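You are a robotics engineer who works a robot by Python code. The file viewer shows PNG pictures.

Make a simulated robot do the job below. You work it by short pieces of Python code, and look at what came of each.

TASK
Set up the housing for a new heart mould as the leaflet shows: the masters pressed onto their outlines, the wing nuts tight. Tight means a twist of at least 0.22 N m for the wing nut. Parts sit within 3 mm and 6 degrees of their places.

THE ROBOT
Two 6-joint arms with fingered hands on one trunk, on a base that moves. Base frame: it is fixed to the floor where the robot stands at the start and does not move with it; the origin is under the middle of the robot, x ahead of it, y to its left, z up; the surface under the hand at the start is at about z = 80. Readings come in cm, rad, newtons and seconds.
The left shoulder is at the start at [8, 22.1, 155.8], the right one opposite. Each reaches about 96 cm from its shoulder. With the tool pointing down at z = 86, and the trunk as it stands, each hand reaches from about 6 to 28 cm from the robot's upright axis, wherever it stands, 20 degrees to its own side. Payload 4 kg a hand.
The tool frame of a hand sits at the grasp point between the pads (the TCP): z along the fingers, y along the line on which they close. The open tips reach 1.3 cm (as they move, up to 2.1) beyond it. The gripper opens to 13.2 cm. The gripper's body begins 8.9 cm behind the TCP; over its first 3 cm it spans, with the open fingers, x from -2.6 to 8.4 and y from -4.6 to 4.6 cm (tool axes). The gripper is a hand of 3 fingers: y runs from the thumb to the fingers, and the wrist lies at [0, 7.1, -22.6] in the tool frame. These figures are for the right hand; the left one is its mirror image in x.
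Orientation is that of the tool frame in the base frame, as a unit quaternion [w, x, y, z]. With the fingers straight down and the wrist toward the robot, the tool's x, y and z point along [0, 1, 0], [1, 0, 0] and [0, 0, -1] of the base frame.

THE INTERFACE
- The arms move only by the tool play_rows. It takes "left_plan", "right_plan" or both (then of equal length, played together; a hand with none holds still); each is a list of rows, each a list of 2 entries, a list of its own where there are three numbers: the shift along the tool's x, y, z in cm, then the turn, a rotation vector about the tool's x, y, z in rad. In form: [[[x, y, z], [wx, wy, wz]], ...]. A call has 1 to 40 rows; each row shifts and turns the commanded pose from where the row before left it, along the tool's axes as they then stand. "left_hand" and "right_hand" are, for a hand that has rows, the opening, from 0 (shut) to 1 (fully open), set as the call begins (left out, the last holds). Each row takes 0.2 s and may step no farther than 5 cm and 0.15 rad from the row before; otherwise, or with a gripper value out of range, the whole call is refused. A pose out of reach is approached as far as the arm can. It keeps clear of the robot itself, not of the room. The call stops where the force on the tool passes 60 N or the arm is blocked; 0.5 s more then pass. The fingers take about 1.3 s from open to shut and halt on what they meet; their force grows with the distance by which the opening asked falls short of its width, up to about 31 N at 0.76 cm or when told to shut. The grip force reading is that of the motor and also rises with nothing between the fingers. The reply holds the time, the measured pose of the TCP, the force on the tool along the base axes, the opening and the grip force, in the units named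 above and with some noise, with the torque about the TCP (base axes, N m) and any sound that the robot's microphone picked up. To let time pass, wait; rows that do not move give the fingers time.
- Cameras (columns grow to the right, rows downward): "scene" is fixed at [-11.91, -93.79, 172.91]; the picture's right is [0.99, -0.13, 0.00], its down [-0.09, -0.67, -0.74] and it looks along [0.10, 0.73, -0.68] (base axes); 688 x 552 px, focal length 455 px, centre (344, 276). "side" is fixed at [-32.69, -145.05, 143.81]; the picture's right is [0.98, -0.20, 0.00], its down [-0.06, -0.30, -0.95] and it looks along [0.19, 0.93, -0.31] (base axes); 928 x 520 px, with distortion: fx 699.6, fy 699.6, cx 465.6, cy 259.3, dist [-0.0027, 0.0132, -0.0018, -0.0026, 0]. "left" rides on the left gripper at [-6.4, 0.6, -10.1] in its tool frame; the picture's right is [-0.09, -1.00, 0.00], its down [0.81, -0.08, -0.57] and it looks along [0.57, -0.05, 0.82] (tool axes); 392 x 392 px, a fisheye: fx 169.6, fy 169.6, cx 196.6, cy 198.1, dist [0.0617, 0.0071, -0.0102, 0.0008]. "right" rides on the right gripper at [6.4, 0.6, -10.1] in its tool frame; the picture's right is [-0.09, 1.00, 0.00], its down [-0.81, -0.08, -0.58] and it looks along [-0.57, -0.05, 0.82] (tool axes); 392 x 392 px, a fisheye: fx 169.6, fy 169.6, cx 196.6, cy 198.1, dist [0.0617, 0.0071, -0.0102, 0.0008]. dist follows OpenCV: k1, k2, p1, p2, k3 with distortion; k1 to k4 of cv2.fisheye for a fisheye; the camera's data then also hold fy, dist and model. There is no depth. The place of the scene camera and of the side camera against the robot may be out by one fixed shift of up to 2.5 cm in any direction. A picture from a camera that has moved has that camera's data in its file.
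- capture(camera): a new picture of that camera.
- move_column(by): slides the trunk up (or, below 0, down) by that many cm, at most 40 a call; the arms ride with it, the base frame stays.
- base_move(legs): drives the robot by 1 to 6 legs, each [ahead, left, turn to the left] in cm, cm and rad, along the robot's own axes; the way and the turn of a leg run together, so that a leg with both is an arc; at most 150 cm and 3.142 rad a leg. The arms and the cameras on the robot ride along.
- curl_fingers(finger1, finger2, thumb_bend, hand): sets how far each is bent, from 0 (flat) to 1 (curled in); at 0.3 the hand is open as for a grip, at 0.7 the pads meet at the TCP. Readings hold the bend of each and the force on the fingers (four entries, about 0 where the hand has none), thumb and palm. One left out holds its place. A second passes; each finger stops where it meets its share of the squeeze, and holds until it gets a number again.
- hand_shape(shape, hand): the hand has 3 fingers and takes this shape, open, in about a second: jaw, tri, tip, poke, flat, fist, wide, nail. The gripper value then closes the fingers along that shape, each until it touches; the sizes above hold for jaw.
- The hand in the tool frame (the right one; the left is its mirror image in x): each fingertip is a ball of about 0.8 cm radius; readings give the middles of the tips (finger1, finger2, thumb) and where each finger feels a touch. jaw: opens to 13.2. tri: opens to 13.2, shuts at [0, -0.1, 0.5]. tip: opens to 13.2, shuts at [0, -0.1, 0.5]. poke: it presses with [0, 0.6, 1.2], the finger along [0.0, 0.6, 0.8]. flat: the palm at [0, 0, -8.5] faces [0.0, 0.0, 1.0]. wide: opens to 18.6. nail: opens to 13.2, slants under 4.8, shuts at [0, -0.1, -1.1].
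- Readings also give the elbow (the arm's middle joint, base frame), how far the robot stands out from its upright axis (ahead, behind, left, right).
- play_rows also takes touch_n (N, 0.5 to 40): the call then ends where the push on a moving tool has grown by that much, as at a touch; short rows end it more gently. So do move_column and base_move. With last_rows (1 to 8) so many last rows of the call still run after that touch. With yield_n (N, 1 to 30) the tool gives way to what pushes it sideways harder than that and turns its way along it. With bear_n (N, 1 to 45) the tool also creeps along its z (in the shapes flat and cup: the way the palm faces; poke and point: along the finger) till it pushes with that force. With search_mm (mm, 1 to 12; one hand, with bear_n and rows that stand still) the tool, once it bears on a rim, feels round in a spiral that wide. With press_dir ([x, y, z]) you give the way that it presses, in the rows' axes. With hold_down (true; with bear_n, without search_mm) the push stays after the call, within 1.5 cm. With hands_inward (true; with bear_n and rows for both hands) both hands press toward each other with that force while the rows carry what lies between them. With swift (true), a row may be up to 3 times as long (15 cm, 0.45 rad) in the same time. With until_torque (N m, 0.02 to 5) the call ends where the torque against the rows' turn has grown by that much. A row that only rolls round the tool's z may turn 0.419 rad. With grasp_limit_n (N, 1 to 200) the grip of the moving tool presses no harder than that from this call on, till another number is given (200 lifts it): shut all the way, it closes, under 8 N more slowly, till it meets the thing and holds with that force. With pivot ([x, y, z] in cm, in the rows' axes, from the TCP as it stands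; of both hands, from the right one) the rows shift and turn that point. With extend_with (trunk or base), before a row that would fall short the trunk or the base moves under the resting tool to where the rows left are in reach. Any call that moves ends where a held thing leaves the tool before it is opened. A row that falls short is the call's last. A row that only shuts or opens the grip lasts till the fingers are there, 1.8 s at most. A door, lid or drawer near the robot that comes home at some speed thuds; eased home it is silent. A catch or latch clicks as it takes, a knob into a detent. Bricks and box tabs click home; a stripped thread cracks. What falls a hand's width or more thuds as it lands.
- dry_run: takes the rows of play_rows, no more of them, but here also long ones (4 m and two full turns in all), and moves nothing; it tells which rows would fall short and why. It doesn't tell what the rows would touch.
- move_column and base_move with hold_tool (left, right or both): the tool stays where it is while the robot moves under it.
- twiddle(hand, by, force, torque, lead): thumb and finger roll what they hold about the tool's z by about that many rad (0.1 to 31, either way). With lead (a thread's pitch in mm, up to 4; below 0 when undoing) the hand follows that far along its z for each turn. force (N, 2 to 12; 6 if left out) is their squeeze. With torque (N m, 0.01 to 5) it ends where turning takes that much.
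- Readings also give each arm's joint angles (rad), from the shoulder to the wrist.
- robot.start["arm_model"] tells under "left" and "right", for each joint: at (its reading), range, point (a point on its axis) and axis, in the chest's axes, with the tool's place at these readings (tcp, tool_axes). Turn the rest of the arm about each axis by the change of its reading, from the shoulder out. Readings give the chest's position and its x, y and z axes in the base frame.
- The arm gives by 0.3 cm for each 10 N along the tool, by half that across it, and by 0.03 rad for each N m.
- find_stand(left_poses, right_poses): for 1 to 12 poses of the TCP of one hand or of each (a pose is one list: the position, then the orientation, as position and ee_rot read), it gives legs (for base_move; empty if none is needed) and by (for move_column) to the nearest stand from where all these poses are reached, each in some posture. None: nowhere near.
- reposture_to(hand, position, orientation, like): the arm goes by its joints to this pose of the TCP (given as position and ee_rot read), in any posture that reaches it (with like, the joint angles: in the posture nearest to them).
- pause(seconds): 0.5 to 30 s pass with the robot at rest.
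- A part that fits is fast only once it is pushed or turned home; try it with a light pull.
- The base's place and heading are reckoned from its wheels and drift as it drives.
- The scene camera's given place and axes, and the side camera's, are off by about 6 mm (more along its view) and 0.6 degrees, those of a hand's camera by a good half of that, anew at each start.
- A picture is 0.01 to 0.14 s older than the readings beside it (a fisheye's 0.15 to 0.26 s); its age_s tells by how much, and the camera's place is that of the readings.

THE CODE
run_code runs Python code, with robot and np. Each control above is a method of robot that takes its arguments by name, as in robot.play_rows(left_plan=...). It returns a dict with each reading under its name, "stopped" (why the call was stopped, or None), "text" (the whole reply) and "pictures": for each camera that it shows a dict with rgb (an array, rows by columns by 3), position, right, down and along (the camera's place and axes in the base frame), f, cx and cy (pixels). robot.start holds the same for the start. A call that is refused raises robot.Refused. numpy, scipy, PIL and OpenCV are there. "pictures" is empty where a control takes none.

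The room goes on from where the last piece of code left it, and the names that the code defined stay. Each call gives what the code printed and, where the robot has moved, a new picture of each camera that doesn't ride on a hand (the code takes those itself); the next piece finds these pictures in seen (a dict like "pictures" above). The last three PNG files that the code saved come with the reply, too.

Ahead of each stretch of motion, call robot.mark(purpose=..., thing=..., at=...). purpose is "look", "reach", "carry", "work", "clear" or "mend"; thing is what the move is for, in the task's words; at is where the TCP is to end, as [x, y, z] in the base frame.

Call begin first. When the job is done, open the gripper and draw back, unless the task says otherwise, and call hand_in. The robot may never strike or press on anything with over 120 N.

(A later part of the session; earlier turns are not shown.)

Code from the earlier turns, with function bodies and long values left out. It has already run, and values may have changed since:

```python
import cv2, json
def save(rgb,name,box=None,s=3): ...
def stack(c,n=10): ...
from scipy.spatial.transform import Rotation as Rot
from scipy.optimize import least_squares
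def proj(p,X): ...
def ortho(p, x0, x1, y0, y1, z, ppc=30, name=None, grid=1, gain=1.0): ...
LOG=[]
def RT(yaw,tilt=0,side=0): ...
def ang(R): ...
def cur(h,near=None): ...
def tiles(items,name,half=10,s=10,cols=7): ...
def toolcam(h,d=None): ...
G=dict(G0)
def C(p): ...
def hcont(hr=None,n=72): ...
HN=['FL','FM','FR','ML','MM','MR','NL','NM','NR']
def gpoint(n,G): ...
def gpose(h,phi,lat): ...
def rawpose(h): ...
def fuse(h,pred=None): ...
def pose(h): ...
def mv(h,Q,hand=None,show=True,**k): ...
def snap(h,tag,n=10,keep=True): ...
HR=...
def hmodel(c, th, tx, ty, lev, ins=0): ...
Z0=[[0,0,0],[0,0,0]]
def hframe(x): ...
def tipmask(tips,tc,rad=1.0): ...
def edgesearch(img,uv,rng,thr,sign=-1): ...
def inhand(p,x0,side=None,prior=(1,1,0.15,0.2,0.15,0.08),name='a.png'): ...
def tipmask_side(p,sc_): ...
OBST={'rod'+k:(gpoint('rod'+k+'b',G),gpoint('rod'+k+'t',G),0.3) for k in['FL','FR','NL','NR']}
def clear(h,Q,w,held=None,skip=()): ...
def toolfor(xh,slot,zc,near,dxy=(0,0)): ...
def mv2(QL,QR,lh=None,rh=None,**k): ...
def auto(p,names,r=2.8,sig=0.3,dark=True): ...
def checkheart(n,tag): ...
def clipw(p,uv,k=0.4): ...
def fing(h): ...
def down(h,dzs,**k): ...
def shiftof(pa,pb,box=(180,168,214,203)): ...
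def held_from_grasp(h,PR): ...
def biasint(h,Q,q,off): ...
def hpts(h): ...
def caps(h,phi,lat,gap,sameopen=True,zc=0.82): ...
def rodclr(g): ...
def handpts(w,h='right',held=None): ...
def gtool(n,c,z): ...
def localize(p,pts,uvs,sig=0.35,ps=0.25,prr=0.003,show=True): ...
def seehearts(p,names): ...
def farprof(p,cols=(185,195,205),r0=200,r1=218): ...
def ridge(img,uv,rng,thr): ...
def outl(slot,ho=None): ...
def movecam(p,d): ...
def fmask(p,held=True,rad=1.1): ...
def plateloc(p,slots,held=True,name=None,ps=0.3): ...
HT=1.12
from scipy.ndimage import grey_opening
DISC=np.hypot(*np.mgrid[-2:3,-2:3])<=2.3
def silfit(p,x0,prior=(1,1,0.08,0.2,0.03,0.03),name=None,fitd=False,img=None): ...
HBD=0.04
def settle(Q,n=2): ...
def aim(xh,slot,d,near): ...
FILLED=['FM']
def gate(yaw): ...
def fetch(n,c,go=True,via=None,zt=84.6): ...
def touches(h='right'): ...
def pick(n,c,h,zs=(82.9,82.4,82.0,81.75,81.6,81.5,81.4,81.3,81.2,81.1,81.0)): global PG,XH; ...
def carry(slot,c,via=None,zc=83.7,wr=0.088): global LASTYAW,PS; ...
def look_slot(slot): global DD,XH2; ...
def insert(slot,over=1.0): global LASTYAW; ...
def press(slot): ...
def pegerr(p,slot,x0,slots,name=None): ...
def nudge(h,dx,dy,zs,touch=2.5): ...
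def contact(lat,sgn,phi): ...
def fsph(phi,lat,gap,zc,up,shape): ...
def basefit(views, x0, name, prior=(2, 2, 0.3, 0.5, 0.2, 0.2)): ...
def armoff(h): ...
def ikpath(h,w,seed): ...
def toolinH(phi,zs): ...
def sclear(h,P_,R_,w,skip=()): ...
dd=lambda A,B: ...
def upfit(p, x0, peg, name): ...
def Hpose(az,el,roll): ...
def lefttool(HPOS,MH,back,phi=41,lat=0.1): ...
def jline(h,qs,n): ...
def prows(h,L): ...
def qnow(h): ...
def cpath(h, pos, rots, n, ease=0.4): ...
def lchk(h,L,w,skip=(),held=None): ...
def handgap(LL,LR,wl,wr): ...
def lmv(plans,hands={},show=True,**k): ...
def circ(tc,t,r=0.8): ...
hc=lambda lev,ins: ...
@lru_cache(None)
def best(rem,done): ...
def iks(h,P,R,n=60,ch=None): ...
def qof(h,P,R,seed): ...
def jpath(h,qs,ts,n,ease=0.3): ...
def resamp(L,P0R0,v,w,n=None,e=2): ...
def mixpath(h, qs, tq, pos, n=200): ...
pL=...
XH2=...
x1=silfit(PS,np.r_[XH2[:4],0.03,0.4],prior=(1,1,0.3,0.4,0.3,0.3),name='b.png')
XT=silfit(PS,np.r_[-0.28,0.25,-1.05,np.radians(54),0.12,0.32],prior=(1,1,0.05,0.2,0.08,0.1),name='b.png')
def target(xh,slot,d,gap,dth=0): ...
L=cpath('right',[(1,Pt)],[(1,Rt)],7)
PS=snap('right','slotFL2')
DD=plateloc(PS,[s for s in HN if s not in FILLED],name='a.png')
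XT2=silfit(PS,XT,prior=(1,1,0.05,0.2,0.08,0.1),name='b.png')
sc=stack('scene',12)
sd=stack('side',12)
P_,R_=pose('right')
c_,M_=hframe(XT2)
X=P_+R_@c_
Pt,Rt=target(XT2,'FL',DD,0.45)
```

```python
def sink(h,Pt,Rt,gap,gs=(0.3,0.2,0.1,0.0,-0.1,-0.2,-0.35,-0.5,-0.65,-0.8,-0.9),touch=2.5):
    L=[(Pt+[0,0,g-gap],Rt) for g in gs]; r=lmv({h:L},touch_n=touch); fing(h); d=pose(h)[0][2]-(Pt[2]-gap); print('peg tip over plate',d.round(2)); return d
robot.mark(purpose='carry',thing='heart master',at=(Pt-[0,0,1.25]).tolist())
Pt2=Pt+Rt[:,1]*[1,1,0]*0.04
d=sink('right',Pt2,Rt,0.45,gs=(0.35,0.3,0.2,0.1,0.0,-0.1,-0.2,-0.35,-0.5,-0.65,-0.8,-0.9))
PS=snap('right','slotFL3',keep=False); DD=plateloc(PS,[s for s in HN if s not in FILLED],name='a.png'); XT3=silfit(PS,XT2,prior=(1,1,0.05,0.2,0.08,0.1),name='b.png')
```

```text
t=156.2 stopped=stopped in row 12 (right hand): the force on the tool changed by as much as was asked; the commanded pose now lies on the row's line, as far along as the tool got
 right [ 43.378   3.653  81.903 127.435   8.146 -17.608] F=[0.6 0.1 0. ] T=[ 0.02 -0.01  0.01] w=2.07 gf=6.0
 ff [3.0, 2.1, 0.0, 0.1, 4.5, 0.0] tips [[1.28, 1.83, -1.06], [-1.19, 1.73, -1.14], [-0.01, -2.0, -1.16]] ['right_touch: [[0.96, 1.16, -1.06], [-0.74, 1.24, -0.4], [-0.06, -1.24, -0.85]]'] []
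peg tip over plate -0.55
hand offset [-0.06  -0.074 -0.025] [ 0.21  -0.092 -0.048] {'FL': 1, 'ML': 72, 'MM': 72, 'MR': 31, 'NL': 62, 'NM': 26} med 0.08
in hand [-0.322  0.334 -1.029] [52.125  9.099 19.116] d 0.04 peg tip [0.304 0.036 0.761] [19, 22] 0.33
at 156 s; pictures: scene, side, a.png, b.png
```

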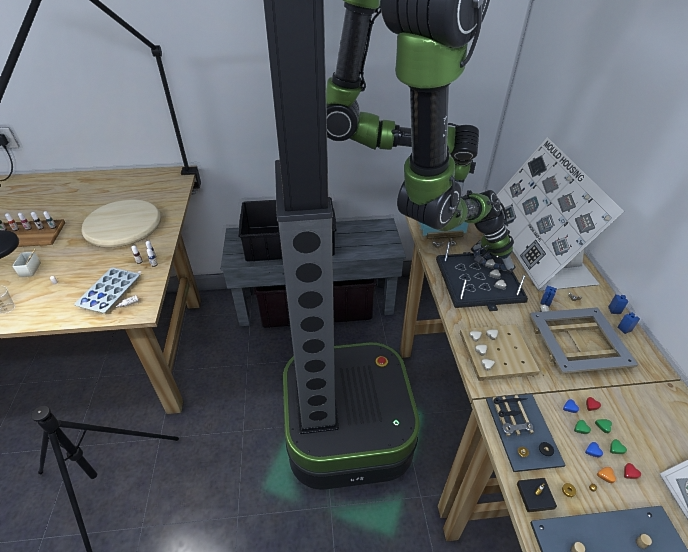

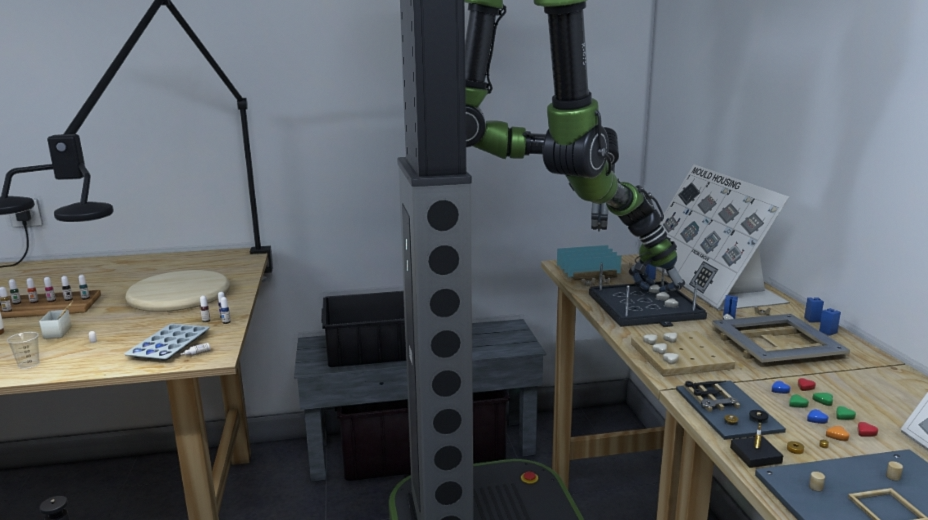

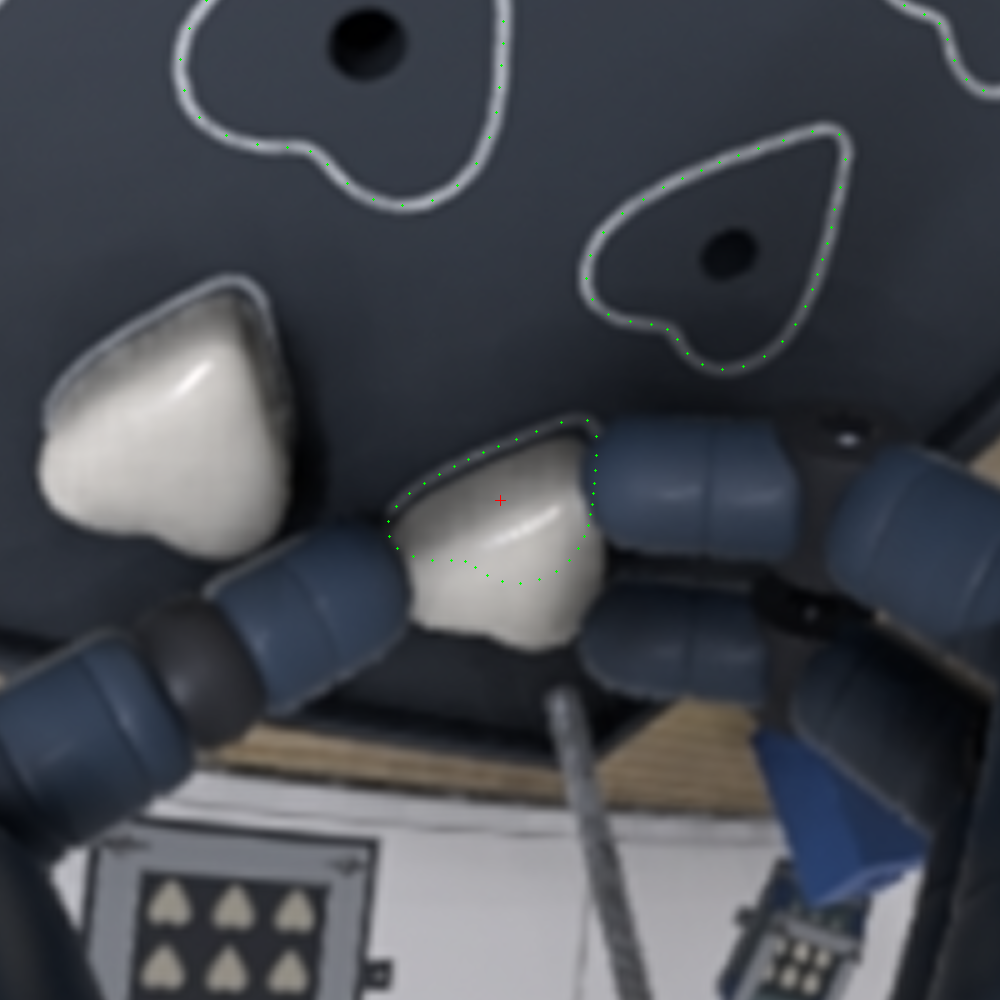

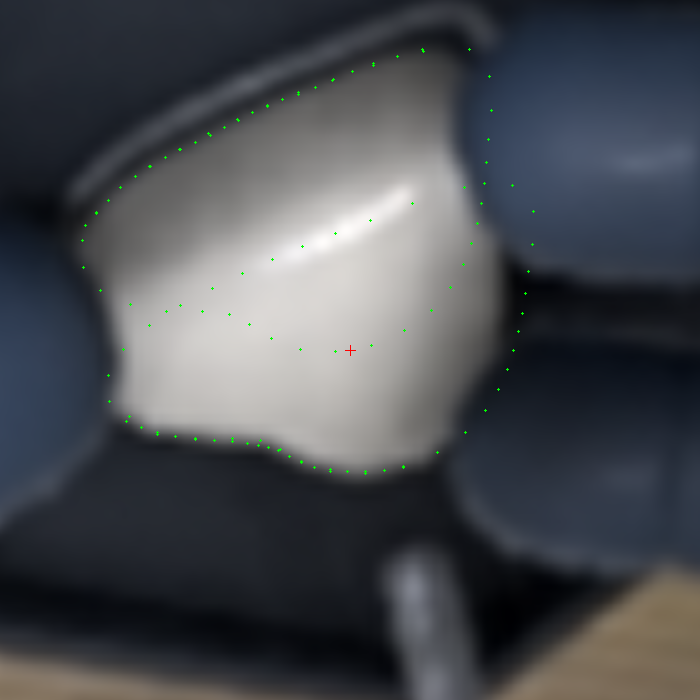

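```python
def press2(h,slot,F=12,n=5):
    P_,R_=pose(h); robot.mark(purpose='work',thing='heart master',at=(P_-[0,0,0.2]).tolist())
    r=lmv({h:[Z0]*n},bear_n=F,press_dir=(R_.T@[0,0,-1]).tolist()); fing(h)
    ok=any('snap' in l['text'] for l in LOG[-2:])
    if ok and slot not in FILLED:
        FILLED.append(slot); g=gpoint('h_'+slot,G); OBST['h'+slot]=(np.r_[g[:2],81.5],np.r_[g[:2],81.6],1.5)
    p=snap(h,'in'+slot,keep=False); save(p['rgb'],'r.png',box=(120,120,280,260),s=5); return ok
print(press2('right','FL'))
```

```text
t=157.3 stopped=None
 right [ 43.453   3.655  81.695 127.479   7.855 -17.76 ] F=[ 1.7 -2.2 11.3] T=[-0.19 -0.08 -0.02] w=2.17 gf=6.0
 ff [4.4, 2.9, 0.0, 0.0, 14.9, 0.0] tips [[1.21, 1.9, -1.12], [-1.26, 1.75, -0.98], [-0.07, -1.92, -1.42]] ['right_touch: [[0.88, 1.38, -1.06], [-0.71, 1.18, -0.4], [0.26, -1.52, -0.63]]'] []
False
at 157 s; pictures: scene, side, r.png
```

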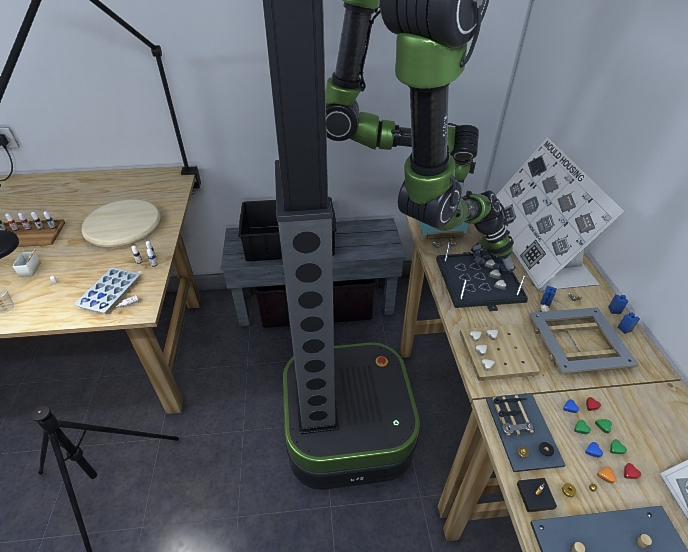

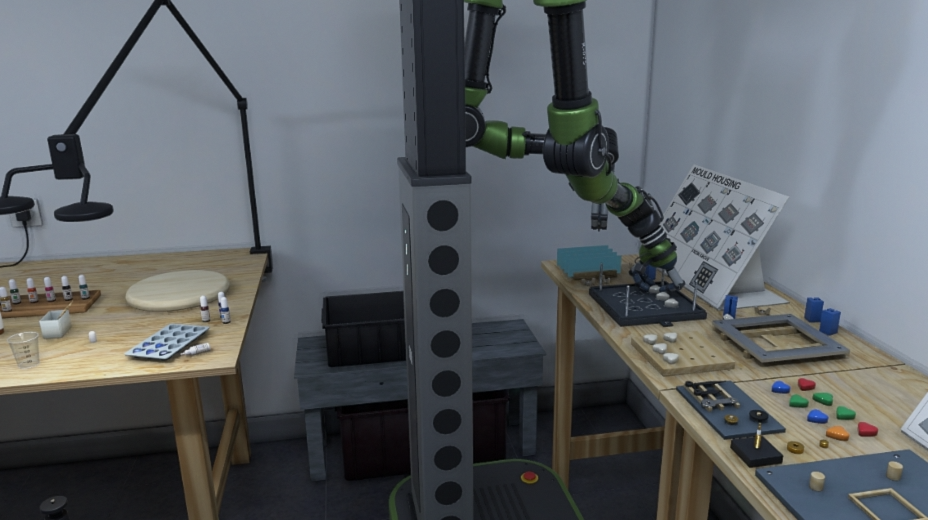

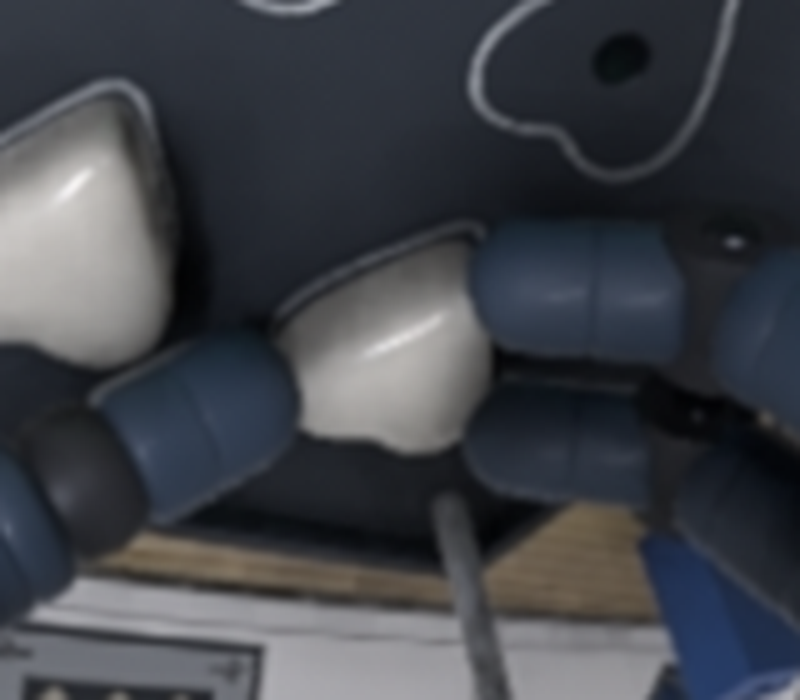

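```python
P_,R_=pose('right'); g=gpoint('h_FL',G); Pt=np.r_[g[:2]+[0.05,0.0],83.55]; Rt=RT(130)
L=[(P_+[0,0,-0.15],R_),(P_+[0,0,-0.1],R_)]+cpath('right',[(0.3,P_+[0,0,0.8]),(1,Pt)],[(0.15,R_),(1,Rt)],5,ease=0.1)
rows=prows('right',L); rows[0][0]=(np.array(rows[0][0])+R_.T@[0,0,0.45]).tolist(); lchk('right',L,3.3,skip=('hFL',))
robot.mark(purpose='mend',thing='heart master',at=[g[0],g[1],82.9])
r=lmv({'right':rows+[Z0]},{'right':3.4/13.2}); fuse('right'); print(cur('right')); fing('right')
p=snap('right','overFL',keep=False); save(p['rgb'],'a.png',box=(120,100,280,260),s=5)
```

```text
right n 7 bad [] margins [1.073 1.248 0.84  2.143 0.689 1.773] end [-0.795  0.282  0.875 -0.72  -1.318 -1.229] dq 0.08 step [0.644 0.085] {'rodFL': 3.3, 'hFM': 0.4, 'hFR': 3.0, 'lowz': 81.4}
t=159.2 stopped=None
 right [ 43.109   3.681  83.476 129.973   0.433  -0.205] F=[0.  0.2 0. ] T=[ 0.   -0.03  0.05] w=3.43 gf=0.0
[ 43.109   3.681  83.476 129.973   0.433  -0.205]
 ff [0.0, 0.0, 0.0, 0.0, 0.0, 0.0] tips [[1.2, 2.55, -1.05], [-1.22, 2.53, -1.11], [0.03, -2.64, -1.19]] [] []
at 159 s; pictures: scene, side, a.png
```

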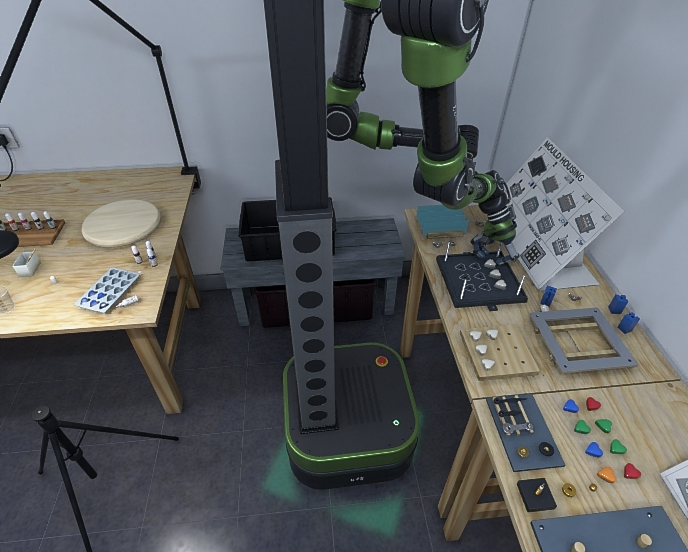

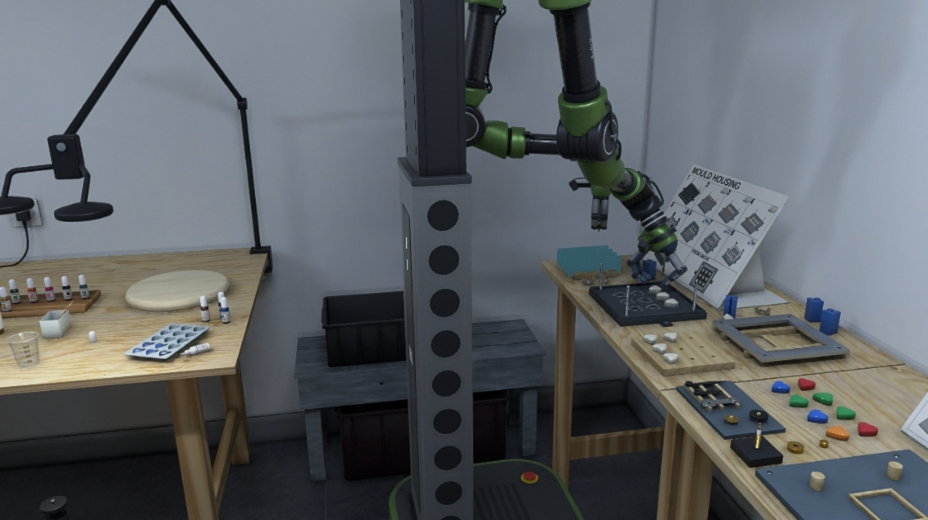

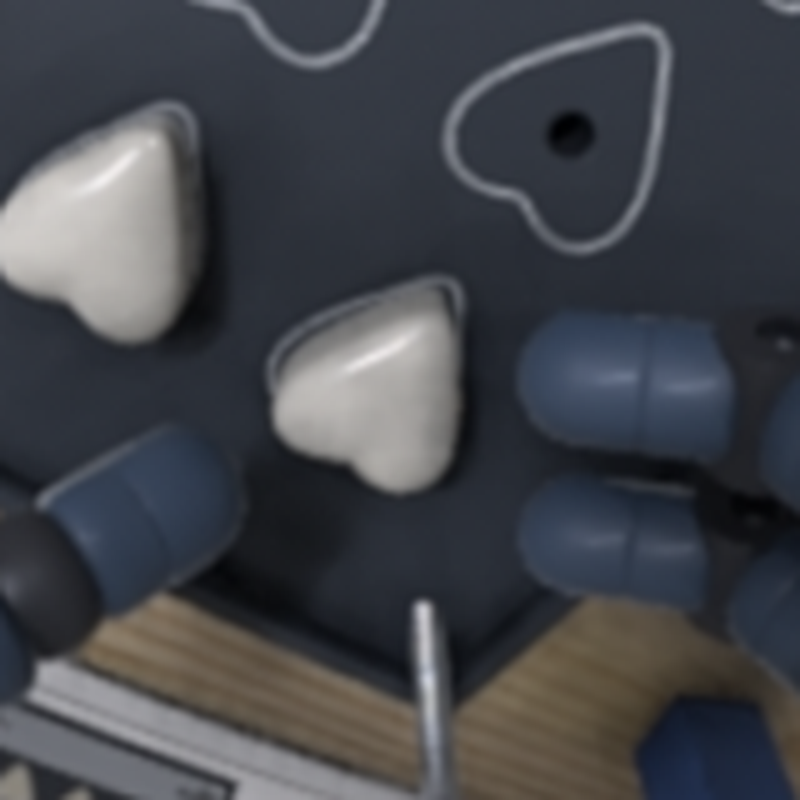

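```python
def seatfit(p,slot,d,name=None,ax=None):
    q=movecam(p,d); a=np.asarray(p['rgb']); img=grey_opening(np.maximum(a[...,0],a[...,1]),footprint=DISC)
    g=gpoint('h_'+slot,G); u=proj(q,np.r_[g[:2],82.8]).round().astype(int); img=np.minimum(img,np.percentile(img[u[1]-5:u[1]+5,u[0]-5:u[0]+5],40)*0.6)
    m=fmask(p,False); x=np.zeros(4)
    def L(x,lev,ins):
        th=np.pi+G['pt']+x[3]; c_,s_=np.cos(th),np.sin(th); return np.c_[hcont(HR-ins)@np.array([[c_,s_],[-s_,c_]])+g[:2]+x[:2],np.full(72,81.65+HT+0.05+x[2]+lev)]
    ins=lambda poly,e:cv2.pointPolygonTest(poly.astype(np.float32),(float(e[0]),float(e[1])),True)
    for it in range(4):
        A,B=proj(q,L(x,0,0)),proj(q,L(x,-HT,-HBD)); rg=4 if it<2 else 2
        E=[(0,[e for e in edgesearch(img,A,rg,6) if m(e[1]) and ins(B,A[e[0]])<-1])]
        def res(y):
            U=[proj(q,L(y,0,0))]
            return np.r_[y/[0.05,0.05,0.2,0.3],[(U[k][i]-e)@n/0.6 for k,es in E for i,e,n in es]]
        s=least_squares(res,x,loss='soft_l1'); x=s.x
    print(slot,'dxy',x[:2],'dz',x[2].round(2),'turn',np.degrees(x[3]).round(1),len(E[0][1]),np.sqrt(np.mean(s.fun[4:]**2)).round(2))
    return (p,proj(q,np.r_[g[:2],82.5]),slot,proj(q,L(x,0,0))[::2],proj(q,L(x,-HT,-HBD))[::3])
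d=plateloc(p,['ML','MM','MR','NL','NM'],held=False)
tiles([seatfit(p,s_,d) for s_ in['FL','FM','FR']],'a.png',half=30,s=9,cols=3)
ortho(movecam(p,d),40,47,-7.5,6.5,82.85,ppc=70,name='b.png');
```

```text
hand offset [ 0.003 -0.039 -0.019] [ 1.213 -0.73  -0.588] {'ML': 72, 'MM': 72, 'MR': 72, 'NL': 72, 'NM': 59} med 0.07
FL dxy [-0.003 -0.039] dz 0.01 turn 4.5 41 0.34
FM dxy [-0.03  -0.039] dz -0.04 turn 0.9 34 0.37
FR dxy [-0.015  0.007] dz -0.04 turn 0.6 48 0.34
at 159 s; pictures: a.png, b.png
```

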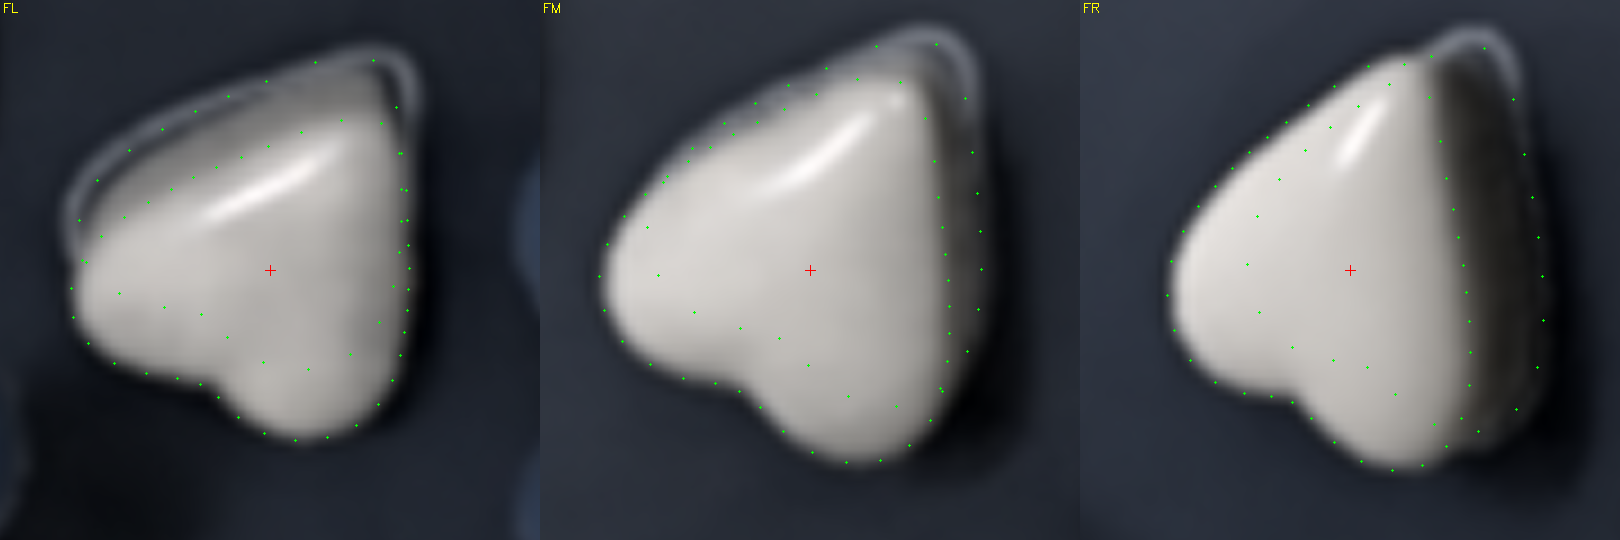

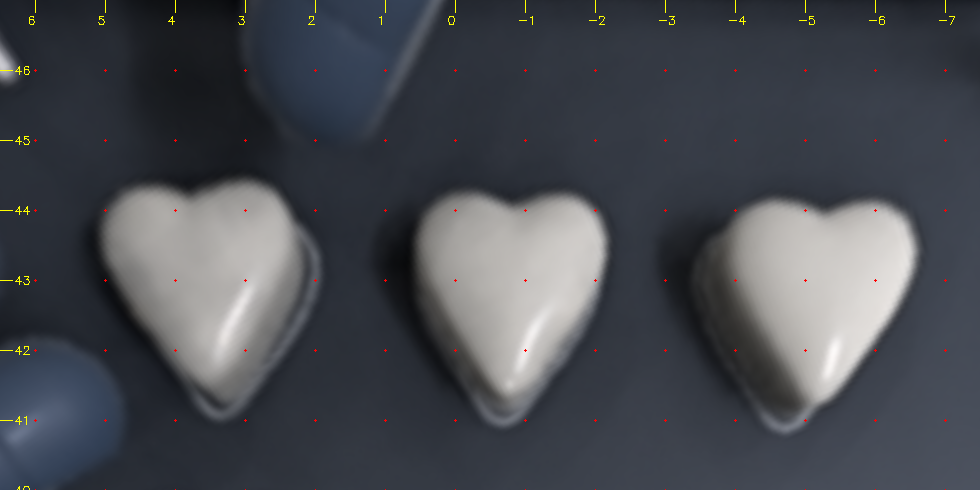

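```python
g=gpose(np.r_[gpoint('h_FL',G)[:2]-d[:2],np.pi+G['pt']+np.radians(2)],-48,0.2); print(g)
robot.mark(purpose='mend',thing='heart master',at=[g[0],g[1],81.5])
r=mv('right',np.array([[g[0],g[1],z,g[2],0,0] for z in (83.2,82.7,82.2,81.9,81.7,81.6,81.5,81.4,81.3,81.2)]),touch_n=2.5); fing('right')
if pose('right')[0][2]<81.75:
    r=mv('right',[Z0]*5,hand=0,grasp_limit_n=6,bear_n=3); fing('right')
    p=snap('right','gFL',keep=False); d=plateloc(p,['ML','MM','MR','NL','NM'])
    XH2=silfit(p,np.array([-0.2,0.15,-1.3,np.radians(48),0,0]),prior=(1,1,0.02,0.2,0.02,0.02),name='b.png')
    print('turn',(cur('right')[3]+np.degrees(XH2[3]+d[5]-G['pt']))%360-180); save(p['rgb'],'a.png',box=(120,120,280,260),s=5)
```

```text
[ 43.141   3.499 132.662]
t=161.8 stopped=stopped in row 10 (right hand): the force on the tool changed by as much as was asked; the commanded pose now lies on the row's line, as far along as the tool got
 right [ 43.1     3.541  81.5   132.433  -0.193   0.194] F=[0.7 0.5 1.2] T=[-0.04 -0.01  0.  ] w=3.35 gf=0.1
 ff [0.0, 0.0, 0.1, 0.0, 1.1, 0.0] tips [[1.2, 2.55, -1.05], [-1.22, 2.53, -1.11], [0.03, -2.64, -1.19]] ['right_touch: [-, -, [-0.14, -2.38, -0.07]]'] []
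t=164.7 stopped=None
 right [ 43.109   3.582  81.439 132.392  -0.078   0.193] F=[ 1.2 -1.8  2.5] T=[-0.02  0.   -0.02] w=2.21 gf=5.9
 ff [2.7, 2.2, 0.0, 0.0, 7.8, 0.1] tips [[1.2, 1.84, -1.1], [-1.16, 1.82, -1.06], [0.02, -1.92, -1.18]] ['right_touch: [[0.92, 1.33, -1.06], [-0.9, 1.26, -1.18], [-0.23, -1.47, -1.02]]'] []
hand offset [ 0.003 -0.137 -0.039] [ 0.03  -0.052 -0.176] {'ML': 62, 'MM': 72, 'MR': 48, 'NL': 72, 'NM': 43} med 0.09
in hand [-0.247  0.186 -1.293] [57.163  0.043  0.139] d -0.03 peg tip [-0.242  0.184  0.627] [20, 19] 1.01
turn 10.7172377697824
at 165 s; pictures: scene, side, b.png, a.png
```

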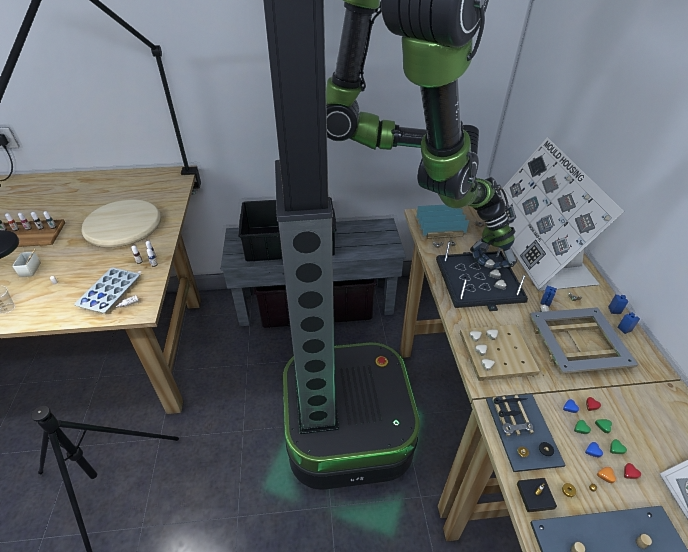

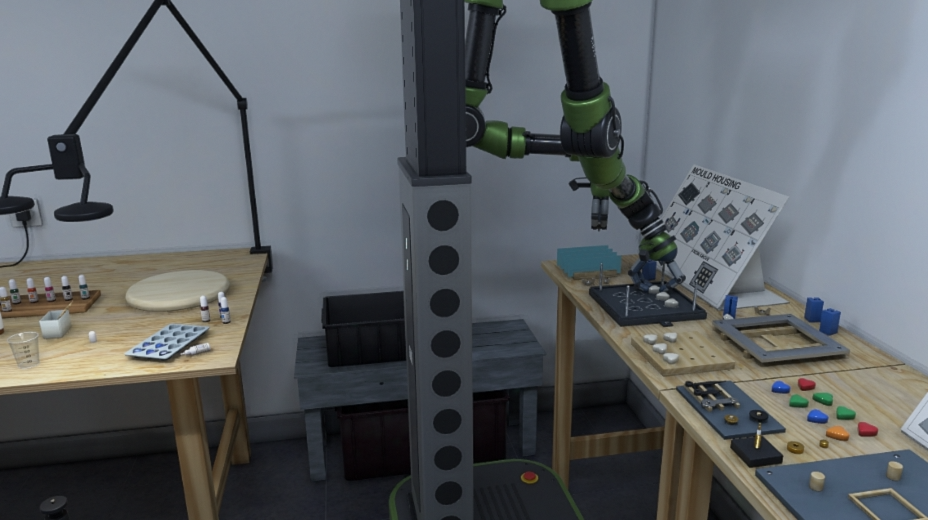

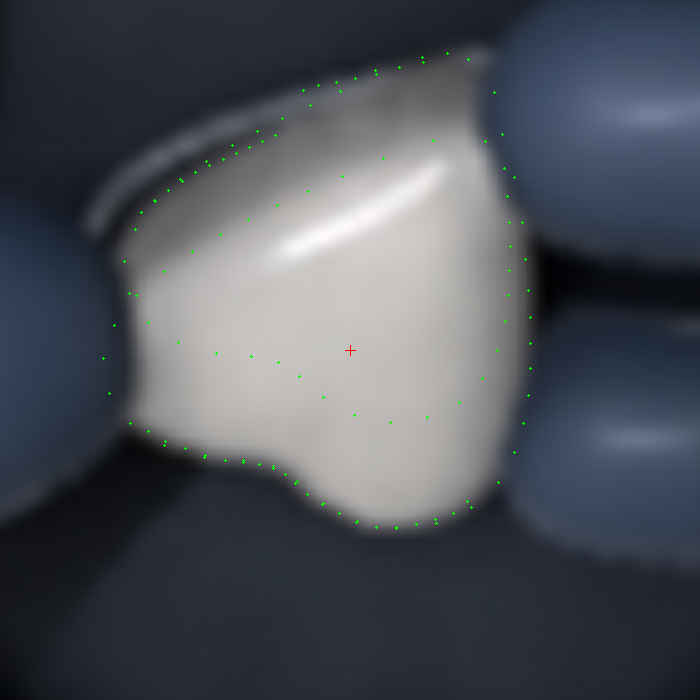

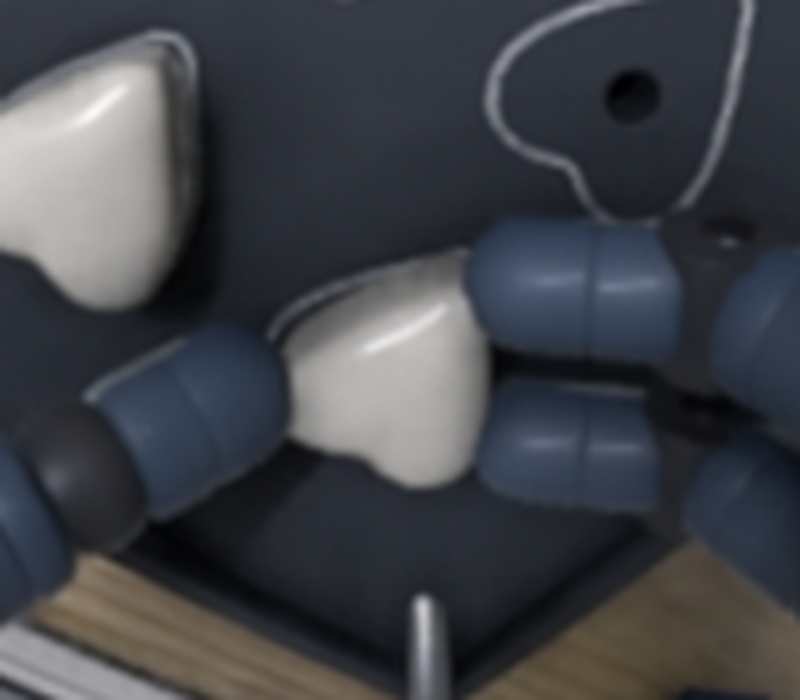

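```python
def seatfit(p,slot,d,th0=0):
    q=movecam(p,d); a=np.asarray(p['rgb']); img=grey_opening(np.maximum(a[...,0],a[...,1]),footprint=DISC)
    g=gpoint('h_'+slot,G); u=proj(q,np.r_[g[:2],82.8]).round().astype(int); img=np.minimum(img,np.percentile(img[u[1]-5:u[1]+5,u[0]-5:u[0]+5],40)*0.6)
    m=tipmask(p['tips'],toolcam(p['hand']),0.97); x=np.r_[0,0,0,np.radians(th0)]
    def L(x,lev,ins):
        th=np.pi+G['pt']+x[3]; c_,s_=np.cos(th),np.sin(th); return np.c_[hcont(HR-ins)@np.array([[c_,s_],[-s_,c_]])+g[:2]+x[:2],np.full(72,81.65+HT+0.05+x[2]+lev)]
    ins=lambda poly,e:cv2.pointPolygonTest(poly.astype(np.float32),(float(e[0]),float(e[1])),True)
    for it in range(4):
        A,B=proj(q,L(x,0,0)),proj(q,L(x,-HT,-HBD)); rg=4 if it<2 else 2
        E=[e for e in edgesearch(img,A,rg,6) if m(e[1]) and ins(B,A[e[0]])<-1]
        def res(y):
            U=proj(q,L(y,0,0)); return np.r_[y/[0.05,0.05,0.2,0.3],[(U[i]-e)@n/0.6 for i,e,n in E]]
        s=least_squares(res,x,loss='soft_l1'); x=s.x
    print(slot,'dxy',x[:2],'dz',x[2].round(2),'turn',np.degrees(x[3]).round(1),len(E),np.sqrt(np.mean(s.fun[4:]**2)).round(2))
    return (p,proj(q,np.r_[g[:2],82.5]),slot,proj(q,L(x,0,0))[::2],proj(q,L(x,-HT,-HBD))[::3])
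tiles([seatfit(p,'FL',d,8),seatfit(p,'FM',d)],'a.png',half=35,s=10,cols=2)
```

```text
FL dxy [-0.014  0.022] dz -0.12 turn 9.7 21 0.43
FM dxy [-0.024 -0.038] dz -0.07 turn 1.1 36 0.62
at 165 s; pictures: a.png
```

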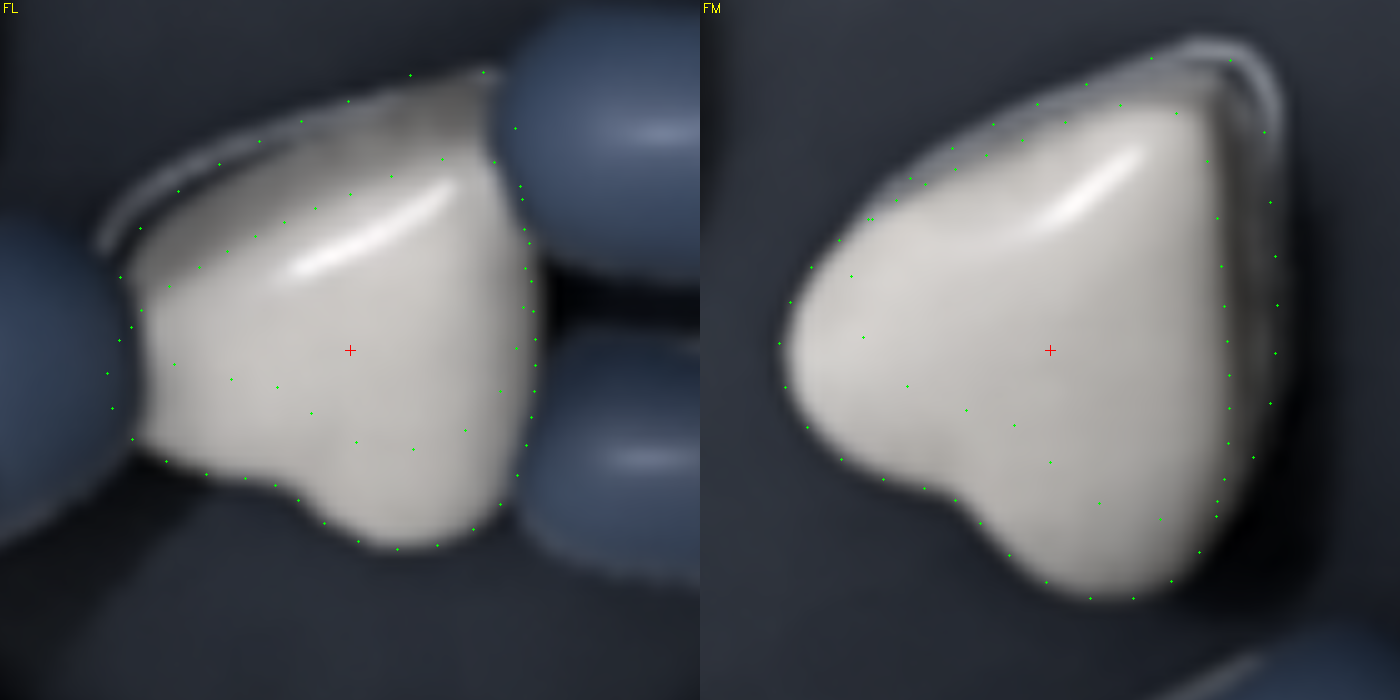

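```python
robot.mark(purpose='work',thing='heart master',at=pose('right')[0].tolist())
r=mv('right',[[[0,0,-0.04],[0,0,0.05]],[[0,0,0],[0,0,0.07]],[[0,0,0],[0,0,0.045]],Z0,Z0],pivot=[-0.25,0.19,0]); fing('right')
p=snap('right','gFL',keep=False); d=plateloc(p,['ML','MM','MR','NL','NM']); tiles([seatfit(p,'FL',d,0),seatfit(p,'FM',d)],'a.png',half=35,s=10,cols=2)
```

```text
t=165.8 stopped=None
 right [ 43.091   3.566  81.469 123.036  -0.102   0.174] F=[ 0.1 -0.7  2.6] T=[-0.01 -0.02 -0.04] w=2.23 gf=5.9
 ff [2.7, 2.3, 0.0, 0.0, 8.0, 0.1] tips [[1.2, 1.84, -1.1], [-1.16, 1.82, -1.06], [0.02, -2.01, -1.18]] ['right_touch: [[0.88, 1.19, -0.94], [-1.03, 1.23, -1.17], [-0.3, -1.43, -0.83]]'] []
hand offset [-0.019 -0.108 -0.074] [ 0.069 -0.023  0.213] {'ML': 72, 'MM': 72, 'MR': 61, 'NL': 72, 'NM': 42} med 0.08
FL dxy [-0.02   0.028] dz -0.11 turn 0.9 21 0.35
FM dxy [ 0.011 -0.069] dz -0.12 turn 1.6 37 0.57
at 166 s; pictures: scene, side, a.png
```

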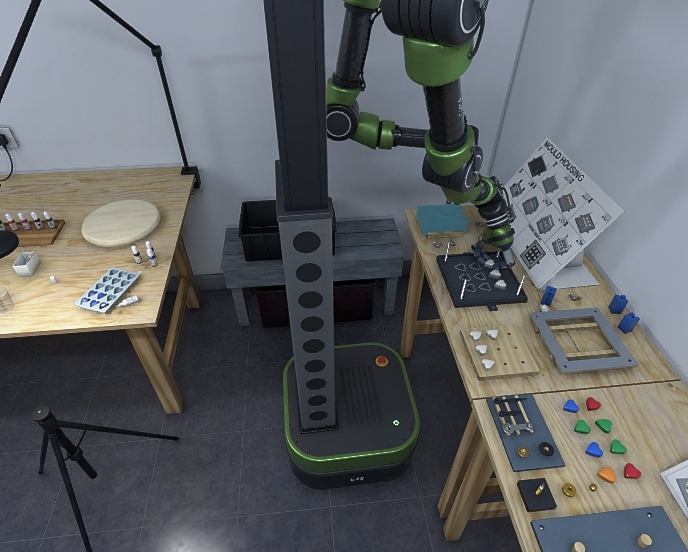

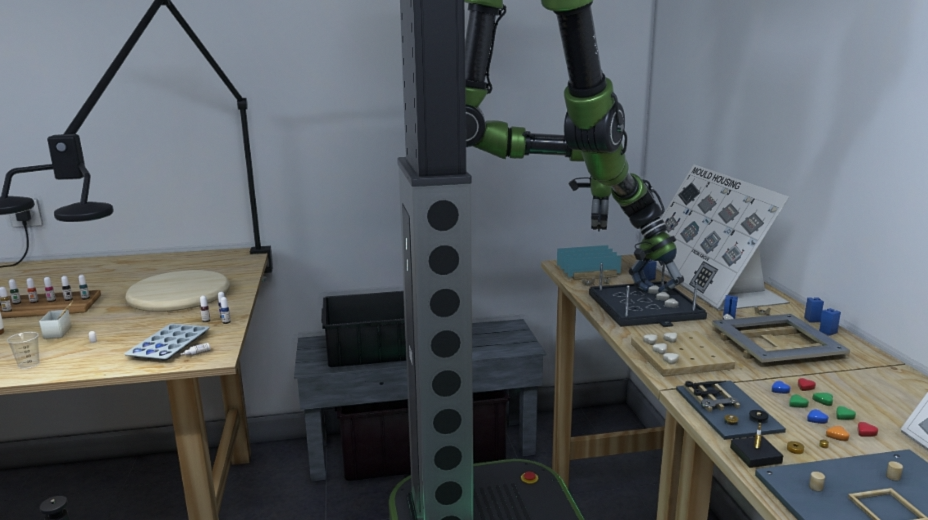

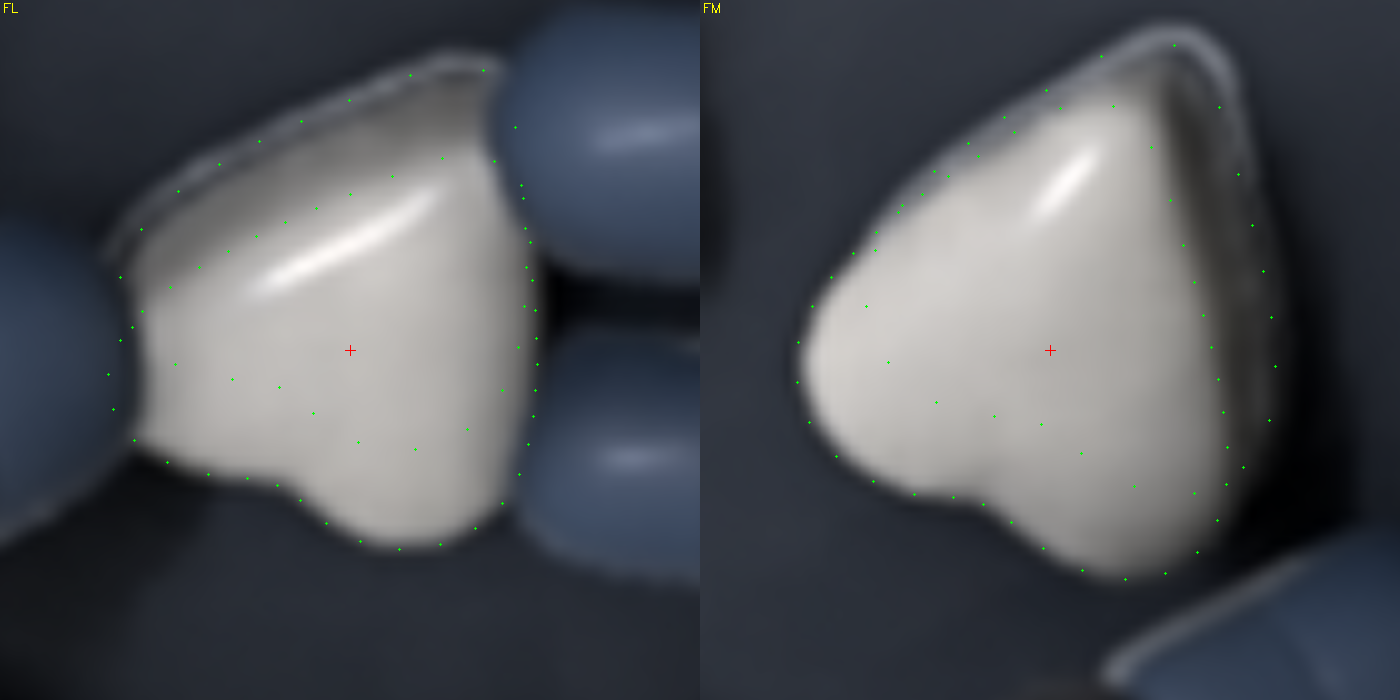

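```python
print(press2('right','FL')); print([('snap' in l['text'],l['t']) for l in LOG[-8:]])
```

```text
t=167.0 stopped=None
 right [ 43.168   3.506  81.313 122.975  -0.186   0.216] F=[-1.5 -3.6 11.4] T=[-0.04 -0.07 -0.03] w=2.33 gf=6.1
 ff [3.3, 2.7, 0.1, 0.1, 17.6, 0.1] tips [[1.21, 1.79, -1.14], [-1.2, 1.83, -1.23], [-0.04, -1.87, -1.3]] ['right_touch: [[0.98, 1.23, -0.94], [-0.91, 1.24, -1.08], [-0.15, -1.53, -0.75]]'] ['heard: snap']
True
[(False, 153.2), (False, 156.2), (False, 157.3), (False, 159.2), (False, 161.8), (False, 164.7), (False, 165.8), (True, 167.0)]
at 167 s; pictures: scene, side, r.png
```

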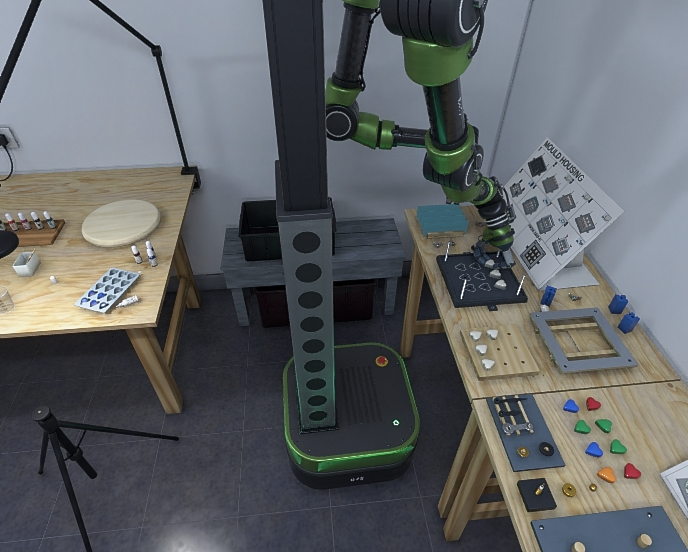

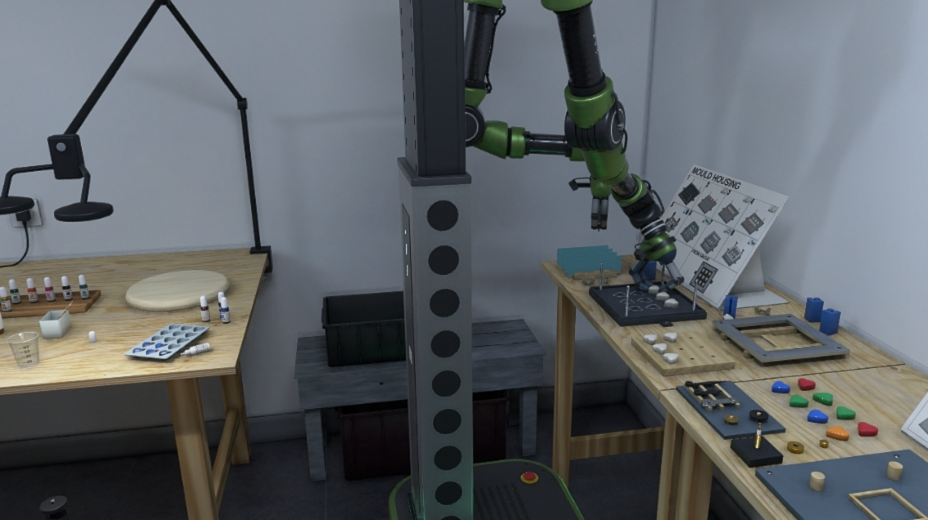

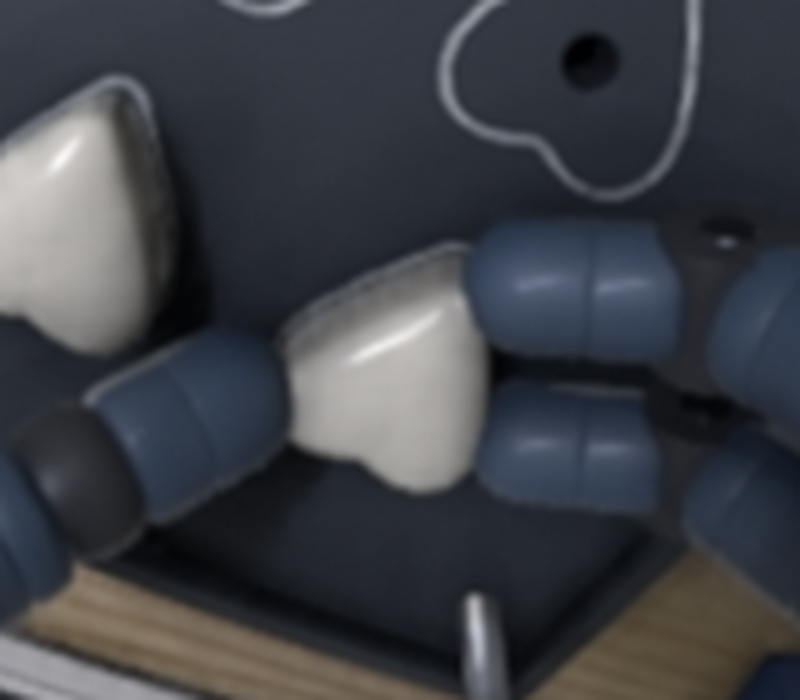

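```python
LASTYAW=123
XL=silfit(pL,np.array([-0.1,0.17,-1.3,np.radians(-40),0,0]),prior=(0.3,0.3,0.1,0.2,0.15,0.15),name='b.png'); fing('left')
Q=fetch('ML',(50,-0.2),go=False); print(len(Q)); print(Q[::3])
```

```text
in hand [-0.257 -0.118 -1.308] [-43.809  -0.673   2.564] d 0.04 peg tip [-0.171 -0.096  0.61 ] [10, 1] 0.33
 ff [2.1, 1.2, 0.1, 0.1, 3.1, 0.0] tips [[-1.17, 2.08, -1.11], [1.25, 1.4, -1.1], [0.0, -2.12, -1.11]] ['left_touch: [[-1.06, 1.53, -0.95], [0.74, 0.85, -0.73], [-0.2, -1.55, -1.04]]'] ['heard: snap']
n=16 bad=[] margins=[1.083 0.985 0.621 2.15  0.312 1.861] end=[-0.21  -0.167  1.418 -0.613 -1.606 -1.017] {'rodFL': 2.5, 'rodFR': 1.7, 'hFM': 0.4, 'hFR': 1.5, 'hFL': 0.5, 'lowz': 81.6}
16
[[ 43.168   3.506  81.313 122.975  -0.186   0.216]
 [ 42.339   1.369  83.794 119.096   0.      0.   ]
 [ 39.197  -6.859  84.529 103.949   0.      0.   ]
 [ 38.384 -14.239  84.589  81.606   0.072   0.   ]
 [ 34.57  -21.858  84.198  75.978   1.604   0.   ]
 [ 33.975 -22.972  83.5    75.452   0.      0.   ]]
at 167 s; pictures: b.png
```

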